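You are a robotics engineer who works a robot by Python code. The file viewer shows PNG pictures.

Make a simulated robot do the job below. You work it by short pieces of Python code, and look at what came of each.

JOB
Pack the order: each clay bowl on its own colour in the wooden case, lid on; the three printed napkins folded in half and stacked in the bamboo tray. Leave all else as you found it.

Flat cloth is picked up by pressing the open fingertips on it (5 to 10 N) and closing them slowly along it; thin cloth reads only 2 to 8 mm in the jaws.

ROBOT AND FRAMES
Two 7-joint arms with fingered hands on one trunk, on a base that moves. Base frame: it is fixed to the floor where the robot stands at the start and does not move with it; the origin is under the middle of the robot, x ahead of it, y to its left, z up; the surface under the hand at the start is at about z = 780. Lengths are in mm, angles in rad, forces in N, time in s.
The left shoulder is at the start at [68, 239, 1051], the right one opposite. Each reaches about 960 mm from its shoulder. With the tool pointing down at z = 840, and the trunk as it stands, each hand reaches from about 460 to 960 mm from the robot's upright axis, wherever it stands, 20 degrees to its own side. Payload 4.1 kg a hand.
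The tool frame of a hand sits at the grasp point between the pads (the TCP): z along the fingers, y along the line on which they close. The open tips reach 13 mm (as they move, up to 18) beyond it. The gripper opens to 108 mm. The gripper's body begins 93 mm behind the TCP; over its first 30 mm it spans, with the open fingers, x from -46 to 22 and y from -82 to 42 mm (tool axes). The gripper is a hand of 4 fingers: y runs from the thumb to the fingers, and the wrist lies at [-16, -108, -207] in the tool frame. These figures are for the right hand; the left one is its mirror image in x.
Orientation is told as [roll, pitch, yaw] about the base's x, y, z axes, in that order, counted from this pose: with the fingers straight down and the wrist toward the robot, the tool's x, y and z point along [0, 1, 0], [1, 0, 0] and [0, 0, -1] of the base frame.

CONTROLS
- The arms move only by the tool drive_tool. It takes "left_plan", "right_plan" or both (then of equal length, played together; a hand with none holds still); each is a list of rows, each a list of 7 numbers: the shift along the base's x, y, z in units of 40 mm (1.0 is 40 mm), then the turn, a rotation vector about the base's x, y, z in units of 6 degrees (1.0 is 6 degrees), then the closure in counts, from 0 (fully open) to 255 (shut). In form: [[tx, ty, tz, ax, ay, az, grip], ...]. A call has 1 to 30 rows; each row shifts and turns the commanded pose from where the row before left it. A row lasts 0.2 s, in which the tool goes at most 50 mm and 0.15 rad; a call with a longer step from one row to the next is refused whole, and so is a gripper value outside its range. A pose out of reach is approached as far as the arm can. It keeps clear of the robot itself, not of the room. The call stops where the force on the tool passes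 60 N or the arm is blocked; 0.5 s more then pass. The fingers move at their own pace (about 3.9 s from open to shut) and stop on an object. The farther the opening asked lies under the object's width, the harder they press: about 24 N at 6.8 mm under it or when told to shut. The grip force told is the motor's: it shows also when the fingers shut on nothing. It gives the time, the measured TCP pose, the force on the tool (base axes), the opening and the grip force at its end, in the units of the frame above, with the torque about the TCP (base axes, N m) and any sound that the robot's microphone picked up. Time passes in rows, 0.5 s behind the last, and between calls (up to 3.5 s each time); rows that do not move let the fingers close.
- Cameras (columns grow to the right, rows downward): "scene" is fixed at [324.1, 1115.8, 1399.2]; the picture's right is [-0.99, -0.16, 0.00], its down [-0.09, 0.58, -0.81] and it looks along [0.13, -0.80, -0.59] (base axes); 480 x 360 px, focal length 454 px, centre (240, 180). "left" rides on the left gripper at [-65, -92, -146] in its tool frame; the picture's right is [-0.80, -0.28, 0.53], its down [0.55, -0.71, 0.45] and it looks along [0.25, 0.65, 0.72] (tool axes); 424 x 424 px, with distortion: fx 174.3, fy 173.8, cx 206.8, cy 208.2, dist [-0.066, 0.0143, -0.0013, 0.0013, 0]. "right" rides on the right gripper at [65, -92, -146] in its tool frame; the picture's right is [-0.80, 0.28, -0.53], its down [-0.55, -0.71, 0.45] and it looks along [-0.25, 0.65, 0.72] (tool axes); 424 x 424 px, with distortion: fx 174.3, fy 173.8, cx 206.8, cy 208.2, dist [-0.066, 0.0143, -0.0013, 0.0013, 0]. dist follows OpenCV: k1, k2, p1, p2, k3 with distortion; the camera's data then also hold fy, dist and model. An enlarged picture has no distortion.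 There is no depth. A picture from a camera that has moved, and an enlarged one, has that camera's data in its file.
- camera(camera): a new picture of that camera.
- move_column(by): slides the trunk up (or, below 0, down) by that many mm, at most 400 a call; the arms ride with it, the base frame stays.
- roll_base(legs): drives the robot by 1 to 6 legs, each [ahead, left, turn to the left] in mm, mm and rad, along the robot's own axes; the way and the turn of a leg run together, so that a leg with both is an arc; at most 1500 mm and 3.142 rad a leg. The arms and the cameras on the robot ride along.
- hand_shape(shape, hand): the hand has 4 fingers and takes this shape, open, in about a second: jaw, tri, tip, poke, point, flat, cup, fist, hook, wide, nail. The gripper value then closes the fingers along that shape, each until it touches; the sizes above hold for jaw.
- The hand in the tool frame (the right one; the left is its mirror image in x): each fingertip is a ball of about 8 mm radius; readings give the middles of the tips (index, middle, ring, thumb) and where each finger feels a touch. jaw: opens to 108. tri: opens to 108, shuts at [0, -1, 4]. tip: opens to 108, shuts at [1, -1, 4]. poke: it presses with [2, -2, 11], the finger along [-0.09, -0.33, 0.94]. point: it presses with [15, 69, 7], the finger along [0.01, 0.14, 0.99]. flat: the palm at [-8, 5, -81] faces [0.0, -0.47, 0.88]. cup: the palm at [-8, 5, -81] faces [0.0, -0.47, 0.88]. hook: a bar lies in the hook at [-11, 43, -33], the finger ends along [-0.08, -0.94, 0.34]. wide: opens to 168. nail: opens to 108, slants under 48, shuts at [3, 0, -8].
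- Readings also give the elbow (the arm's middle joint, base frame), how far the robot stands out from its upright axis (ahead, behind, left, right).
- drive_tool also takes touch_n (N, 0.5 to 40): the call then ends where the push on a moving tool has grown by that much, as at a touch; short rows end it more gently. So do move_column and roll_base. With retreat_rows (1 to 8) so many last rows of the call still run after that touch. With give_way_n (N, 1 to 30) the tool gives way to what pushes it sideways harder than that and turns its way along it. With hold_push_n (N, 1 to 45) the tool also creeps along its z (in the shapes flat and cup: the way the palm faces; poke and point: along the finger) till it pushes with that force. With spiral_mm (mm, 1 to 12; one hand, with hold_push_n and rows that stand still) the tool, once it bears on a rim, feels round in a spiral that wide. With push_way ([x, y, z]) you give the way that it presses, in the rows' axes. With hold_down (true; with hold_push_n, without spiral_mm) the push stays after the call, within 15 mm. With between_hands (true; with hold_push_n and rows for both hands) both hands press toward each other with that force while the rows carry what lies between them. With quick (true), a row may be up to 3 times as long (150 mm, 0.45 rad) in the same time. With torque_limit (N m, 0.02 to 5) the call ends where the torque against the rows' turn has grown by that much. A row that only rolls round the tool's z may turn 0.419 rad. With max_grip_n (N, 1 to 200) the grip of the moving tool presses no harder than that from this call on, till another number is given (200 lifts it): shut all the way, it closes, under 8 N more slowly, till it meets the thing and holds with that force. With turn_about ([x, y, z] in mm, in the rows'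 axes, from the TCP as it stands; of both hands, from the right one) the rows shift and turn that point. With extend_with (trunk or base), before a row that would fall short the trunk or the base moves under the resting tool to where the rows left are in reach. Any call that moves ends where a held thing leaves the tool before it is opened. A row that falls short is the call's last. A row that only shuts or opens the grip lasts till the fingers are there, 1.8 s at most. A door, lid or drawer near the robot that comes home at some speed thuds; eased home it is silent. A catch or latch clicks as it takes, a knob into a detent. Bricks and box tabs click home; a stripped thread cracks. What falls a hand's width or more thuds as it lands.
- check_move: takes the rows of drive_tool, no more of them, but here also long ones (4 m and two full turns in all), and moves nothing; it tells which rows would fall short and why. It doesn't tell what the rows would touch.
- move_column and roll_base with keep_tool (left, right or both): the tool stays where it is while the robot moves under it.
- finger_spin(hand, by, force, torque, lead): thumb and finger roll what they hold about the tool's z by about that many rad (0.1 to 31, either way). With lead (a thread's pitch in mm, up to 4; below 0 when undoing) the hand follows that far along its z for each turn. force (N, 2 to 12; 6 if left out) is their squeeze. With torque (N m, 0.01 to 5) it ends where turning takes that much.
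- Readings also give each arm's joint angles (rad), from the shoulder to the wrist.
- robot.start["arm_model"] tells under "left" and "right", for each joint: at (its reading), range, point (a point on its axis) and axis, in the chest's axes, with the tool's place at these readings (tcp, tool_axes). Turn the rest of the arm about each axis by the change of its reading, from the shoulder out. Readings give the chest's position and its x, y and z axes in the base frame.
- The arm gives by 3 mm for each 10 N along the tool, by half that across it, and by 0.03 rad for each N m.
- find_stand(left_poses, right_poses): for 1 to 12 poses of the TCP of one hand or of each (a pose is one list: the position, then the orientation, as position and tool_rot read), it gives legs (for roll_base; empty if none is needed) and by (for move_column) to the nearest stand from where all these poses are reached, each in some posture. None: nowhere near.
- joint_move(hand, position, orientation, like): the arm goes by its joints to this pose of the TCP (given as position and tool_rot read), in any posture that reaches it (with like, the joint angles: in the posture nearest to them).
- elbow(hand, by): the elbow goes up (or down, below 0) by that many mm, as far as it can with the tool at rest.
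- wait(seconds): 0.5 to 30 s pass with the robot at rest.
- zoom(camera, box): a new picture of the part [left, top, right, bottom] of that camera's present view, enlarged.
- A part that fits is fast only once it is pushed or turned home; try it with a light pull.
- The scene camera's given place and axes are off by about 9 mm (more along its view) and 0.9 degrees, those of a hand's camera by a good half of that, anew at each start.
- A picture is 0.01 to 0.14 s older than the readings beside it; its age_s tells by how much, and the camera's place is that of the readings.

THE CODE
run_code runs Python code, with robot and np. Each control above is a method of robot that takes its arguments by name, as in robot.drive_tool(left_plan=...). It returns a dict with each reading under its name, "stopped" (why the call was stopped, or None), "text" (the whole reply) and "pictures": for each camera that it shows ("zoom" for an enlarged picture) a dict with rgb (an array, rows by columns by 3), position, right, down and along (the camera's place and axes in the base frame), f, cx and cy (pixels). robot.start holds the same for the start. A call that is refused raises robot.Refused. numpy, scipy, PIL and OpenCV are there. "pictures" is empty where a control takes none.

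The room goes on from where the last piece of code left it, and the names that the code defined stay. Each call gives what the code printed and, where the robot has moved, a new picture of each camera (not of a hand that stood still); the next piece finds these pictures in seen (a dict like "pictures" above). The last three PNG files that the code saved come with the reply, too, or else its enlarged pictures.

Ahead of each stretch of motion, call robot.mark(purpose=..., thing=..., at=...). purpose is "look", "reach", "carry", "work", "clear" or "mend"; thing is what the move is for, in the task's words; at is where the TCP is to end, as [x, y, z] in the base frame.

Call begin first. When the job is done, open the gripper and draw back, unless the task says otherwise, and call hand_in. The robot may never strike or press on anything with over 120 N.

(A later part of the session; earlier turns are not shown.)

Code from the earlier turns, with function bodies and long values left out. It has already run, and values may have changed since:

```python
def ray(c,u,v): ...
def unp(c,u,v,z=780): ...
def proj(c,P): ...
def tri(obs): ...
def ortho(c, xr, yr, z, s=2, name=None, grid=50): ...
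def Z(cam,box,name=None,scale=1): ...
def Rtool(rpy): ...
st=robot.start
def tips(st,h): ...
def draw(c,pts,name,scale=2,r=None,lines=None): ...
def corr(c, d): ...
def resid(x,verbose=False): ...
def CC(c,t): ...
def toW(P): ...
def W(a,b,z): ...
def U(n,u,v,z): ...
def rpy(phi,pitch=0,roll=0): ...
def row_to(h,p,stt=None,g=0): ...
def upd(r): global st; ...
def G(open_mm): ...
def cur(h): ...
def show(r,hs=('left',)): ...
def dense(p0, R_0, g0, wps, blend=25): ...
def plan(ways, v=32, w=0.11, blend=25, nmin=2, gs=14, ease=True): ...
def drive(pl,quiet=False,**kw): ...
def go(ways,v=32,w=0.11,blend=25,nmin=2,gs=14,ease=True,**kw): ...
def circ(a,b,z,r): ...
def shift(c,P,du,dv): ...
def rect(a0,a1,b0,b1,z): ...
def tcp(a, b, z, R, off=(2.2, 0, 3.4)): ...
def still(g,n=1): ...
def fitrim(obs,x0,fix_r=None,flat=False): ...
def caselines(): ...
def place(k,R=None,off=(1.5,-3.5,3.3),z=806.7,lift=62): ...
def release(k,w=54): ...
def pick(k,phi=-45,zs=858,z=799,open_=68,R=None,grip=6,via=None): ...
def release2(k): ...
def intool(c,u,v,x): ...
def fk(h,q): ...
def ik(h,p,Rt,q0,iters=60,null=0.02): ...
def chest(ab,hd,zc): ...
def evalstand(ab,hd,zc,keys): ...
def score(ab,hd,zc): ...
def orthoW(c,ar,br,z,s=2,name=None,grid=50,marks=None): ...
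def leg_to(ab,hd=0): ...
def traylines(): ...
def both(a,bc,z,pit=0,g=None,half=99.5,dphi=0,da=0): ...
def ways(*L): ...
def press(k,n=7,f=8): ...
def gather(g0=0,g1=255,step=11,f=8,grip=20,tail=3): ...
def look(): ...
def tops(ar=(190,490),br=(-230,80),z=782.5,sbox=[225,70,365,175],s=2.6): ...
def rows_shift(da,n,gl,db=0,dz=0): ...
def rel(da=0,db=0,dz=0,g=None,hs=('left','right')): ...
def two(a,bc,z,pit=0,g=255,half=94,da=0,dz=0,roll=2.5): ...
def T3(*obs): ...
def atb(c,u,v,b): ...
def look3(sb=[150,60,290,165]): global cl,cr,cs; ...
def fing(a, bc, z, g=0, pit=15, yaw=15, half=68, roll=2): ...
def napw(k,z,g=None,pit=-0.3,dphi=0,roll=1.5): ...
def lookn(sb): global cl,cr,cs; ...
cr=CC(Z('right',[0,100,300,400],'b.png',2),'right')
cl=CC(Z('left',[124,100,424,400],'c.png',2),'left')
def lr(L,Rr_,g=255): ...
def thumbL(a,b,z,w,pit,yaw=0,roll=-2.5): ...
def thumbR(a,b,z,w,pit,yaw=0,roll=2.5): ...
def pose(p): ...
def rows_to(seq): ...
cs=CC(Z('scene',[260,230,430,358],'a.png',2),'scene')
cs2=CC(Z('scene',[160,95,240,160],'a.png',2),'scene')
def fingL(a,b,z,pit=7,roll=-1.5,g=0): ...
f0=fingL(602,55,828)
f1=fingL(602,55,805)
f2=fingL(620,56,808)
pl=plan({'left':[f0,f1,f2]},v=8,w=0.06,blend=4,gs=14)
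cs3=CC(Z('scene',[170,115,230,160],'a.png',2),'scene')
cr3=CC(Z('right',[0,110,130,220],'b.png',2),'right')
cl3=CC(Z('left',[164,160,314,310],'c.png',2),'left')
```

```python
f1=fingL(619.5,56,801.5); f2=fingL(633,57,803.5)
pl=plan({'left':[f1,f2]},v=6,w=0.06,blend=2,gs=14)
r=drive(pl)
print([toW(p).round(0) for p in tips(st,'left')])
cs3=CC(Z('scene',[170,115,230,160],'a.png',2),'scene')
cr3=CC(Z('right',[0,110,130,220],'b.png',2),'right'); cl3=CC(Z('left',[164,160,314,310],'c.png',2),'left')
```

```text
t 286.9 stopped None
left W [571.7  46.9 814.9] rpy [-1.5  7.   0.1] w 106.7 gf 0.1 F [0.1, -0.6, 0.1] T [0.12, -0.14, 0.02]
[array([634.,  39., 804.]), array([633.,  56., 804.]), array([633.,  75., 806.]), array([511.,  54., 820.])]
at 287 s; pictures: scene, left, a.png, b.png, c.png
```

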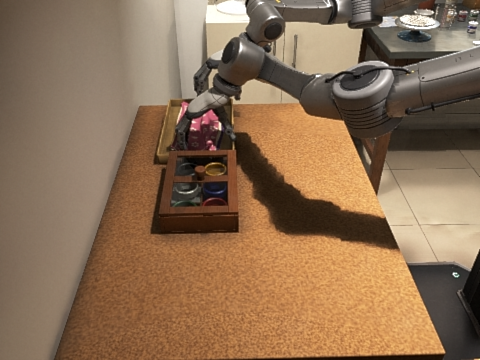

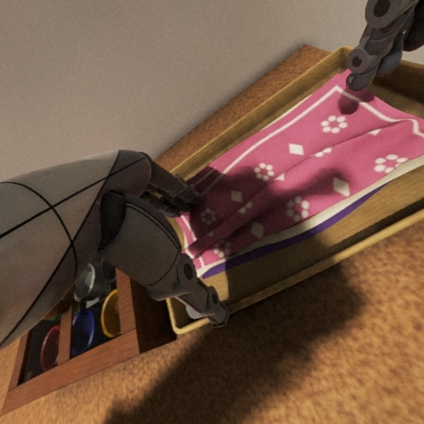

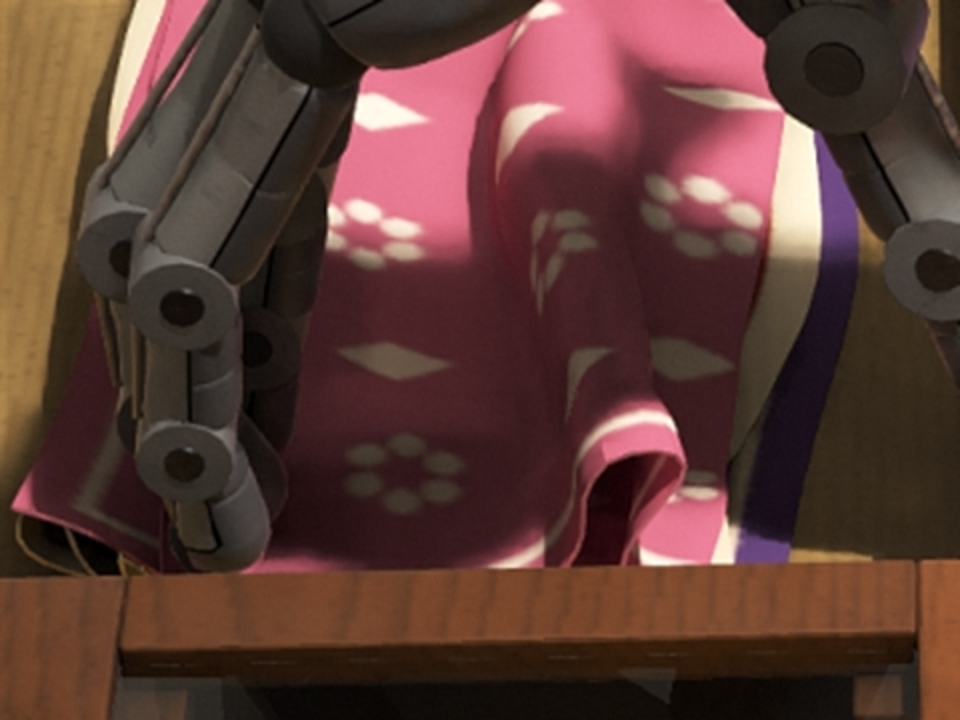

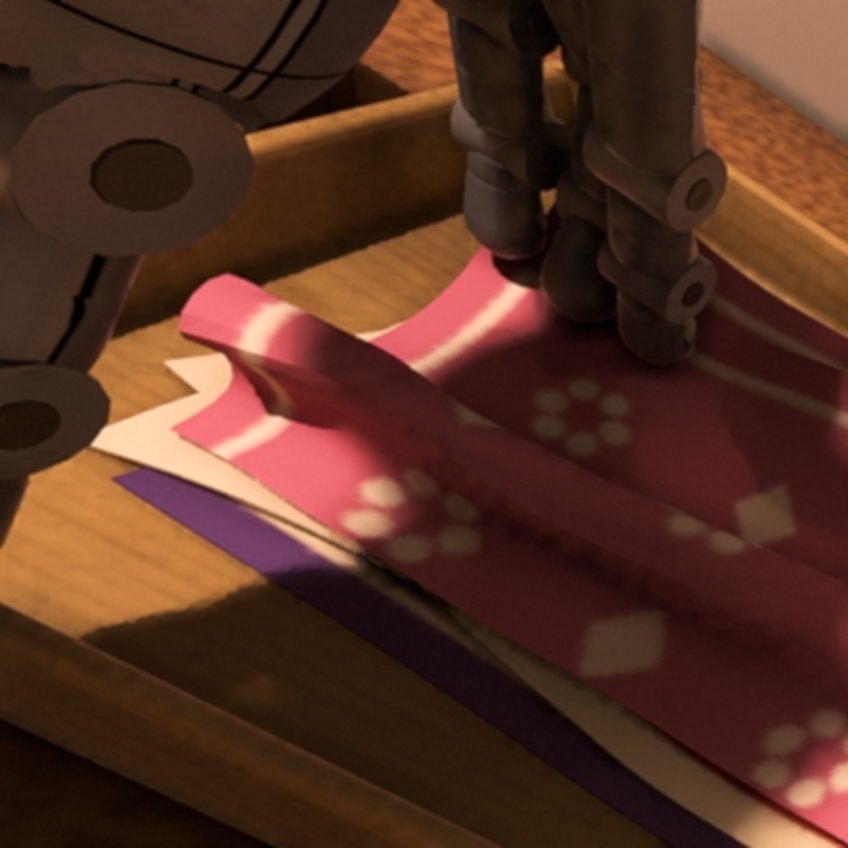

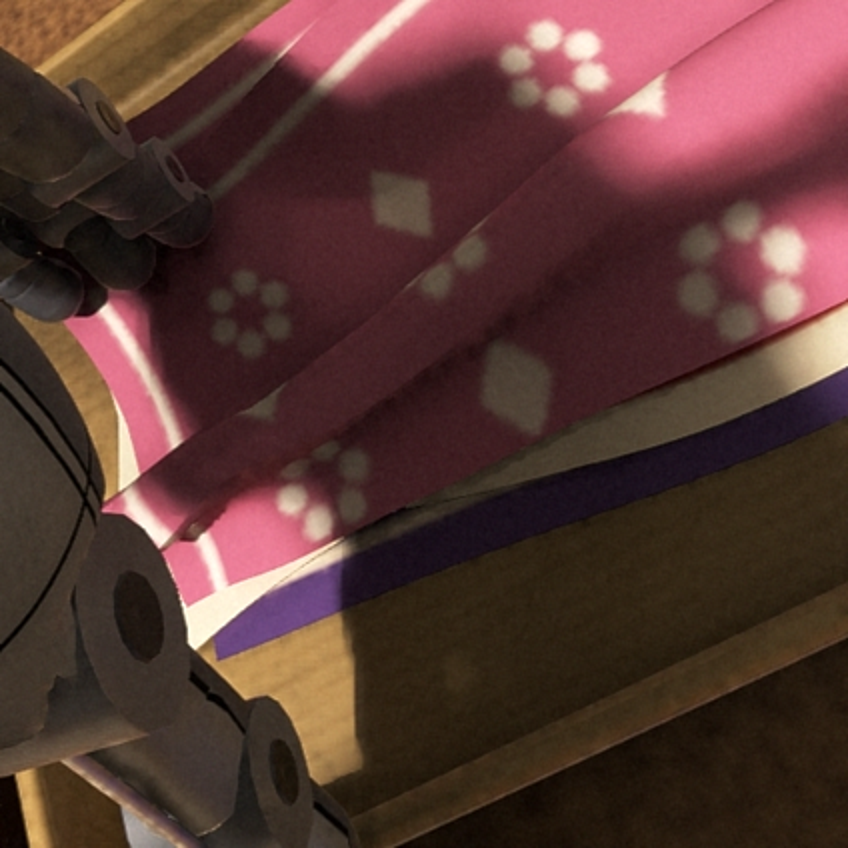

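```python
print('flower r5 L',T3((cs3,405,474),(cr3,582,417),(cl3,249,313)))
print('top corner',atb(cs3,165,572,73.5),'bottom corner',atb(cs3,12,510,75))
print('fold L',U(cr3,173,430,792),U(cl3,187,605,792))
print('white TL',U(cr3,90,446,789),'BL',U(cr3,164,361,788),'purple',U(cr3,113,478,787),U(cl3,218,660,787))
```

```text
flower r5 L (array([607.5,  35.3, 794.1]), array([0.2, 1.1, 1.2]))
top corner [642.2  73.5 800.4] bottom corner [664.6  75.  813. ]
fold L [558.2  69.9 792. ] [559.3  73.1 792. ]
white TL [549.9  75.5 789. ] BL [572.2  85.6 788. ] purple [547.8  70.2 787. ] [548.4  72.9 787. ]
at 287 s; pictures: none, as the robot has not moved
```

```python
f2=fingL(648,57.5,808.5)
pl=plan({'left':[f2]},v=6,w=0.06,blend=2,gs=14)
r=drive(pl)
print([toW(p).round(0) for p in tips(st,'left')])
cs3=CC(Z('scene',[163,115,223,160],'a.png',2),'scene')
cr3=CC(Z('right',[0,110,130,220],'b.png',2),'right'); cl3=CC(Z('left',[164,160,314,310],'c.png',2),'left')
```

```text
t 288.4 stopped None
left W [586.7  48.5 820.4] rpy [-1.5  6.9  0.1] w 106.7 gf 0.0 F [-0.7, 0.0, 0.3] T [-0.04, -0.11, 0.06]
[array([649.,  41., 809.]), array([648.,  57., 809.]), array([648.,  76., 811.]), array([526.,  55., 825.])]
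at 288 s; pictures: scene, left, a.png, b.png, c.png
```

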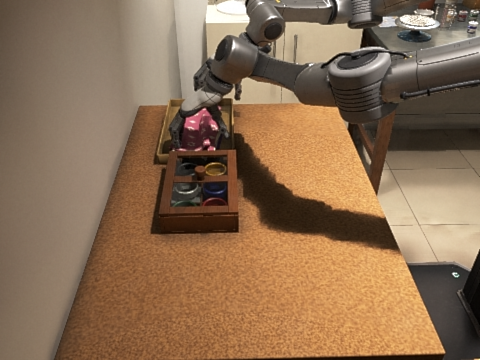

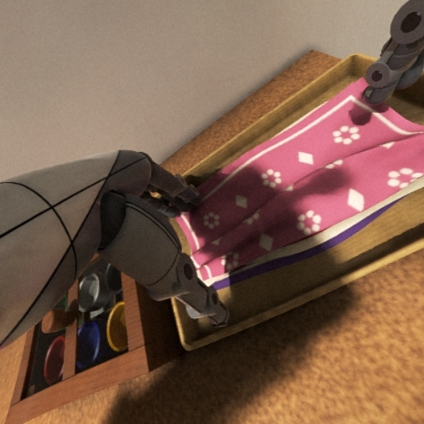

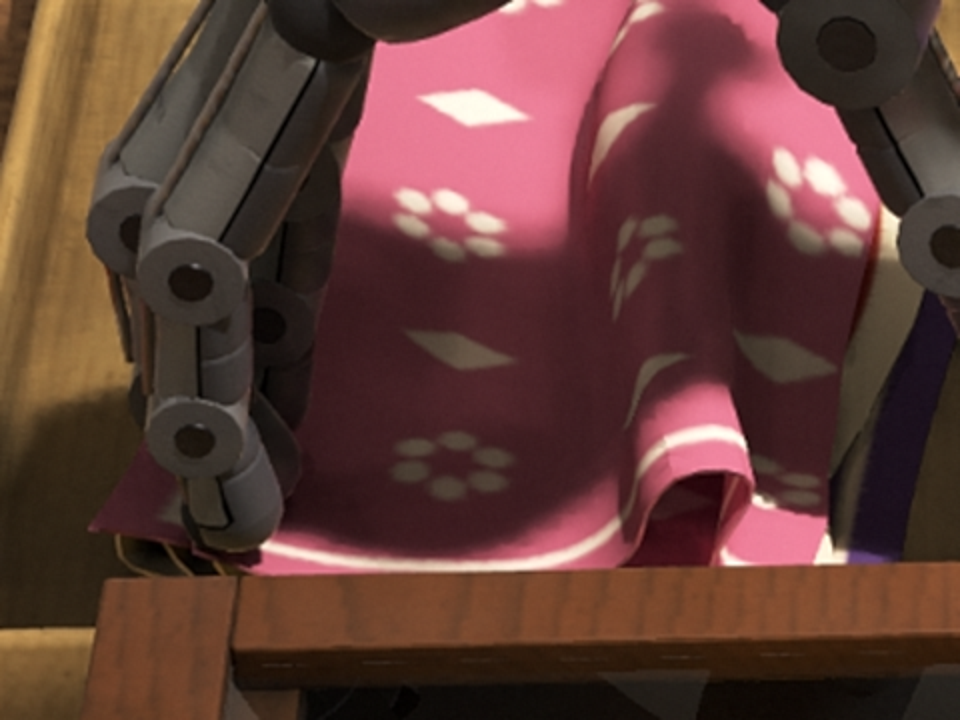

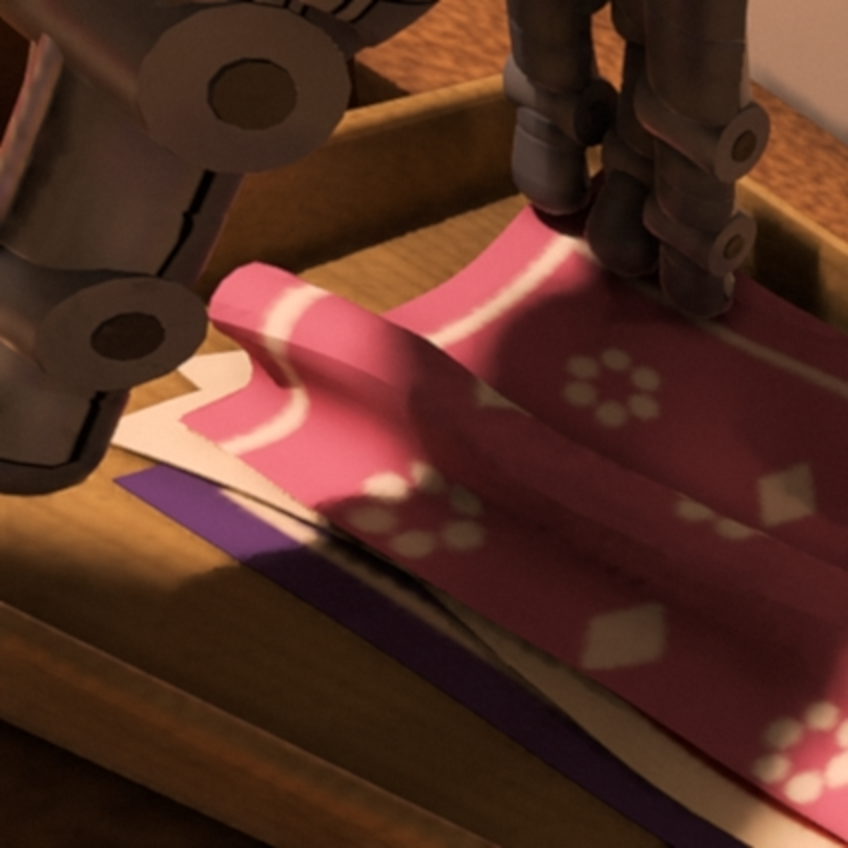

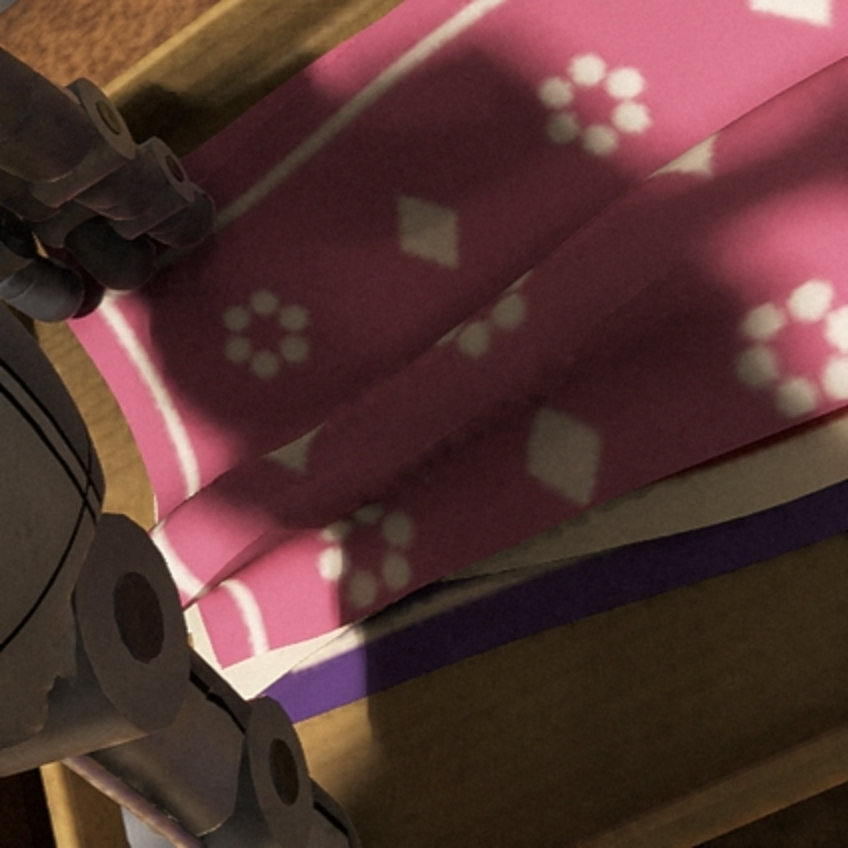

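```python
c1={'left':(W(586,48.5,858),rpy(0,6,-1.5),0),'right':(W(545,-140,868),rpy(0,-5,2),0)}
c2={'left':(W(560,55,925),rpy(0,5,-1.5),0),'right':(W(535,-145,925),rpy(0,3,2),0)}
pl=plan(ways(c1,c2),v=24,w=0.08,blend=20)
print(len(pl['left_plan']),robot.check_move(**pl)['text'].split('fingertips')[0])
robot.mark(purpose="clear", thing="pink napkin", at=[float(x) for x in c2['left'][0]])
r=drive(pl)
look3([150,88,250,163])
```

```text
9 every row is in reach
left 
t 290.8 stopped None
left W [560.1  54.2 925.4] rpy [-1.5  5.1 -0.2] w 106.7 gf 0.0 F [-0.3, 0.7, -0.4] T [-0.06, -0.16, 0.04]
right W [ 535.  -144.8  925. ] rpy [2.1 3.3 0.3] w 108.0 gf 0.1 F [-0.1, 0.3, -1.6] T [0.06, 0.15, 0.1]
at 291 s; pictures: scene, right, left, a.png, b.png, c.png
```

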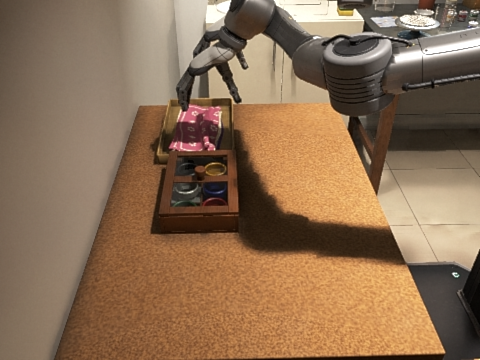

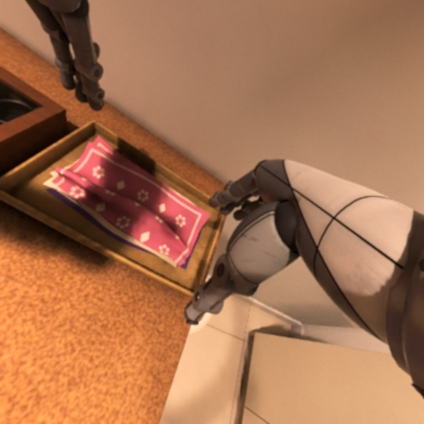

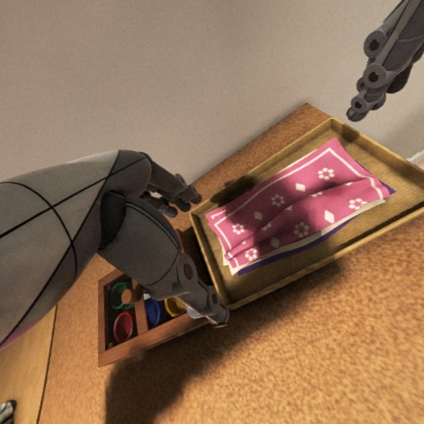

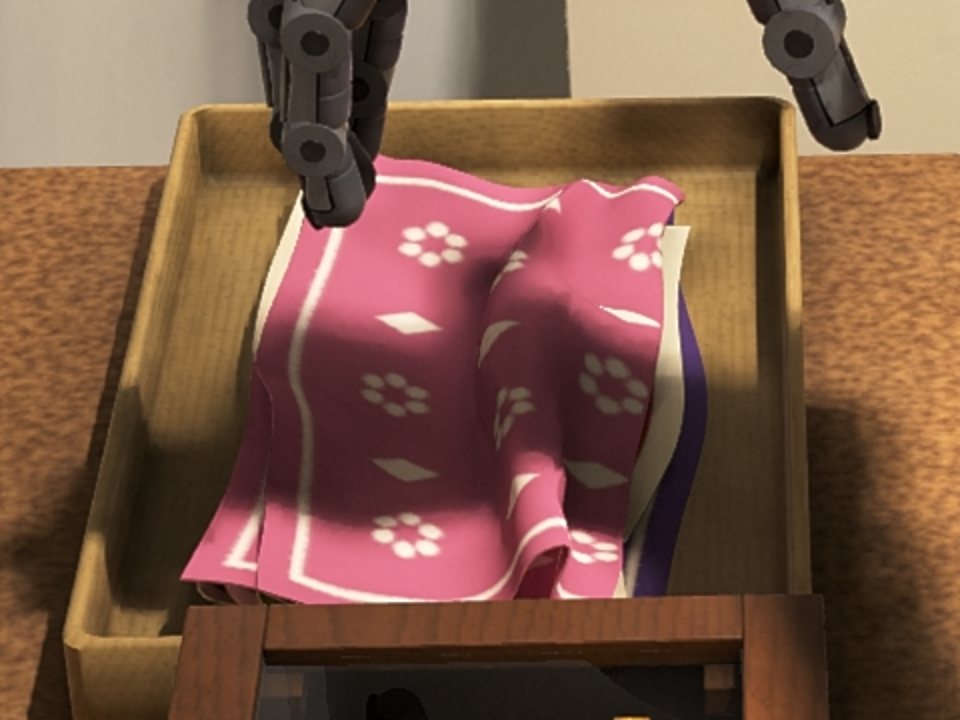

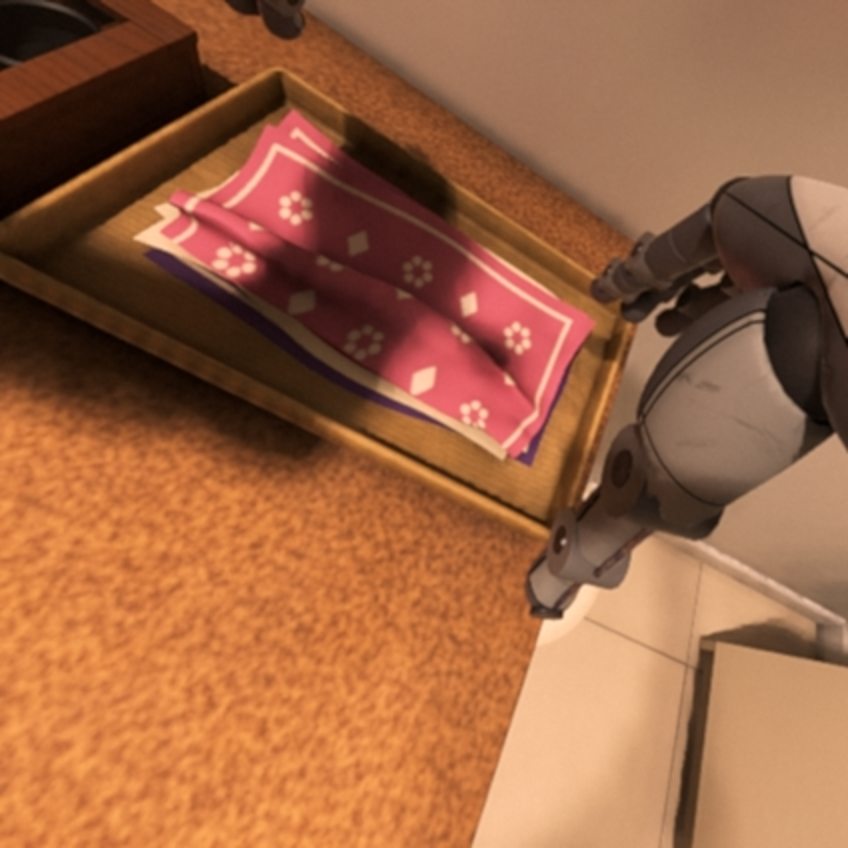

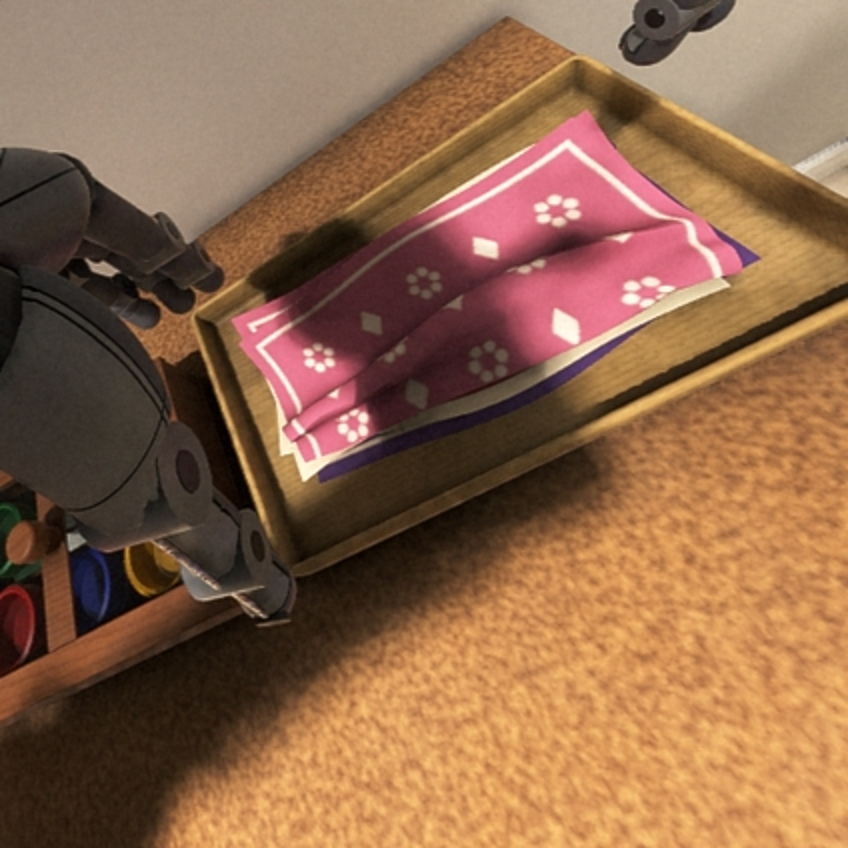

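```python
print('pink TL',T3((cr,266,125),(cl,240,346),(cs,257,588)))
print('pink BL',T3((cr,294,109),(cl,232,319),(cs,181,578)))
print('pink R',T3((cr,595,323),(cl,587,111)))
print('pink foldL',T3((cr,158,235),(cl,307,463)))
print('white TL',T3((cr,133,238),(cl,303,481)),'BL',T3((cr,154,208),(cl,281,456)))
print('white BR',T3((cr,505,459),(cl,729,288),(cs,690,227)))
print('purple L',T3((cr,145,255),(cl,320,481)),'R',T3((cr,530,465),(cl,761,259)))
Z('scene',[150,135,255,240],'a.png',2)
Z('left',[80,230,230,380],'b.png',2)
Z('left',[190,125,410,290],'c.png',2)
```

```text
pink TL (array([649. ,  79.3, 807.7]), array([1.1, 1.4, 1. ]))
pink BL (array([669.7,  76.4, 810. ]), array([1.1, 1.1, 0.3]))
pink R (array([ 661. , -175.2,  803.7]), array([0., 0.]))
pink foldL (array([564.7,  78.6, 778.1]), array([0.4, 0.4]))
white TL (array([557.1,  86.6, 775.5]), array([0.1, 0.1])) BL (array([578.5,  94.4, 774. ]), array([0.2, 0.2]))
white BR (array([ 541.7, -155.8,  788.4]), array([2.4, 2.7, 1. ]))
purple L (array([552.8,  77. , 772.9]), array([0.1, 0.1])) R (array([ 549.6, -178.3,  777.5]), array([0.6, 0.6]))
at 291 s; pictures: a.png, b.png, c.png
```

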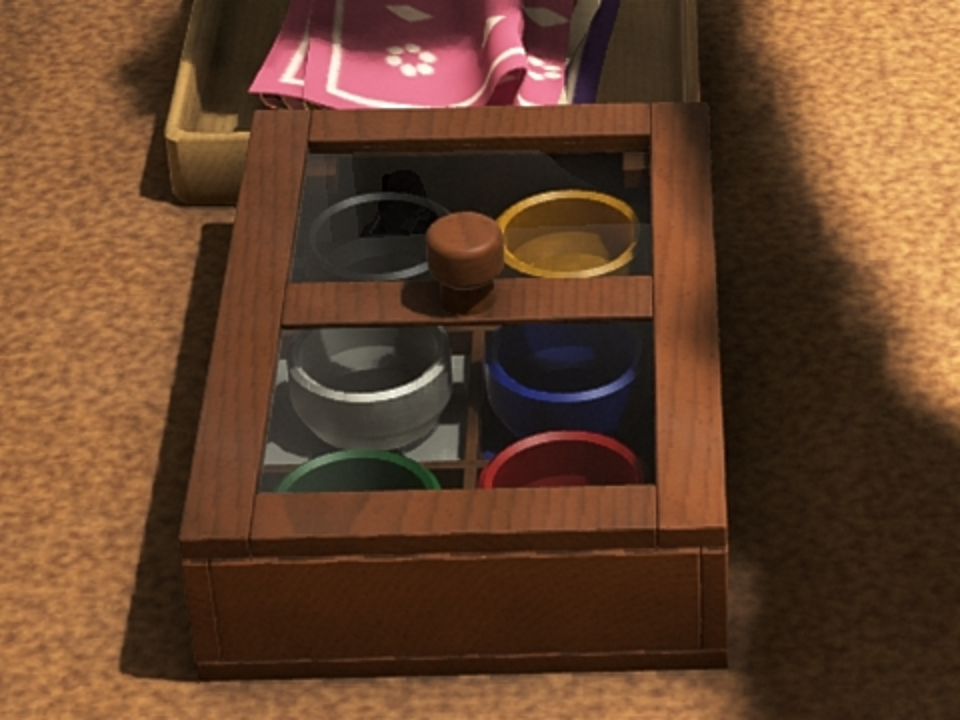

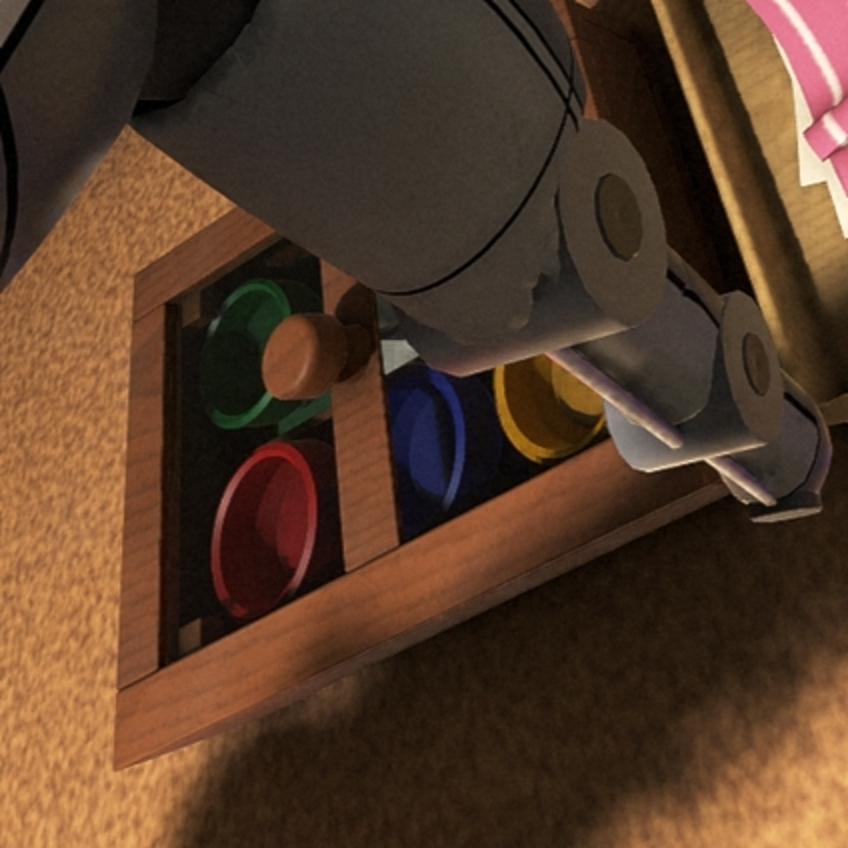

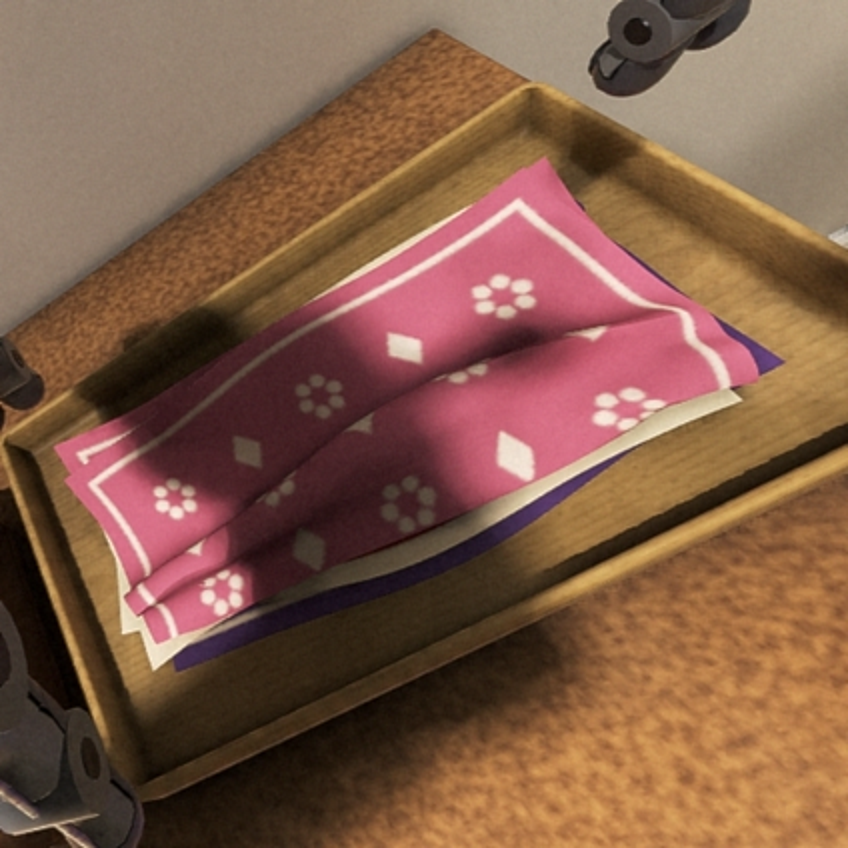

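```python
c3={'left':(W(420,110,985),rpy(0,2,-1.5),0),'right':(W(415,-130,985),rpy(0,2,2),0)}
pl=plan(ways(c3),v=32,w=0.08,blend=20)
print(len(pl['left_plan']),robot.check_move(**pl)['text'].split('fingertips')[0])
robot.mark(purpose="clear", thing="bamboo tray", at=[float(x) for x in c3['left'][0]])
r=drive(pl)
Z('scene',[120,85,320,235],'a.png',2)
```

```text
8 every row is in reach
left 
t 292.9 stopped None
left W [420.1 110.4 984.2] rpy [-1.3  2.1 -0. ] w 106.7 gf 0.1 F [-0.2, 0.0, -0.2] T [-0.05, -0.14, 0.05]
right W [ 415.4 -130.1  984.6] rpy [2.  1.8 0.1] w 108.0 gf 0.0 F [-0.3, -3.6, 1.1] T [0.45, -0.02, 0.49]
at 293 s; pictures: scene, right, left, a.png
```

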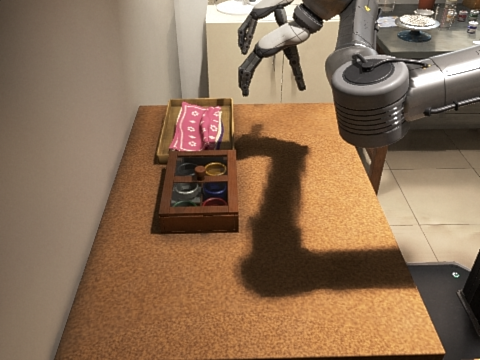

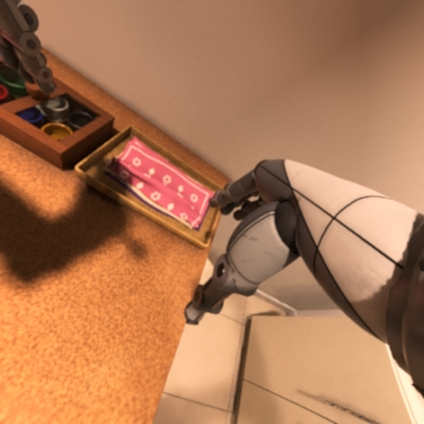

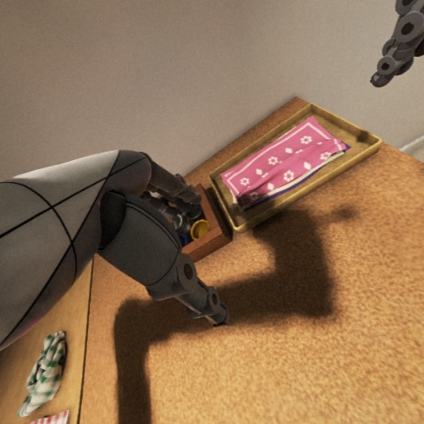

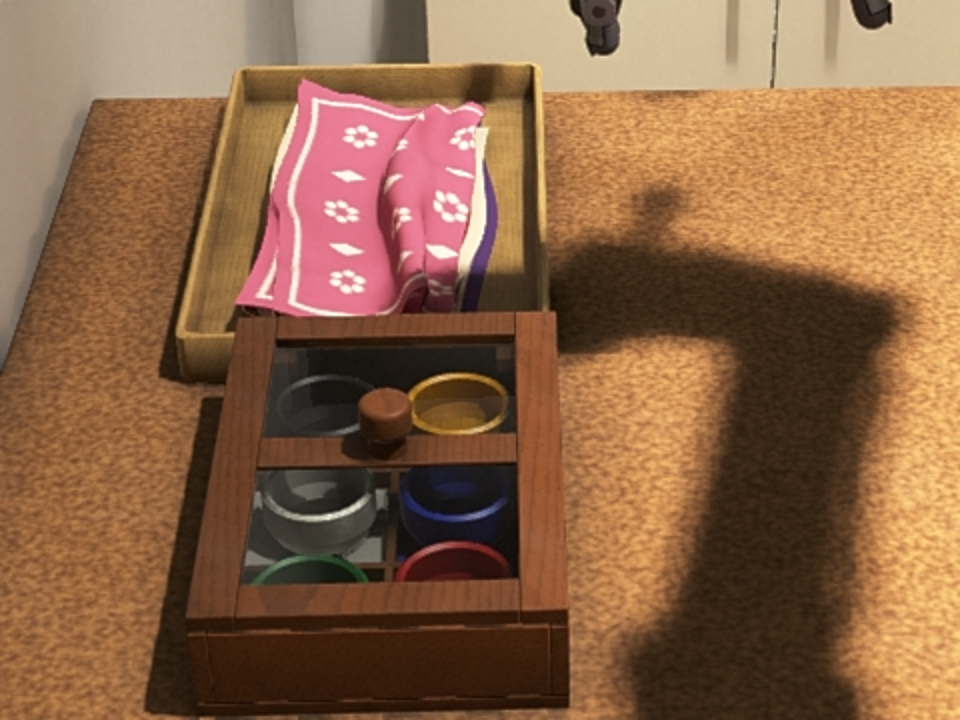

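Request:
hand_in()

```text
Handed in.
```

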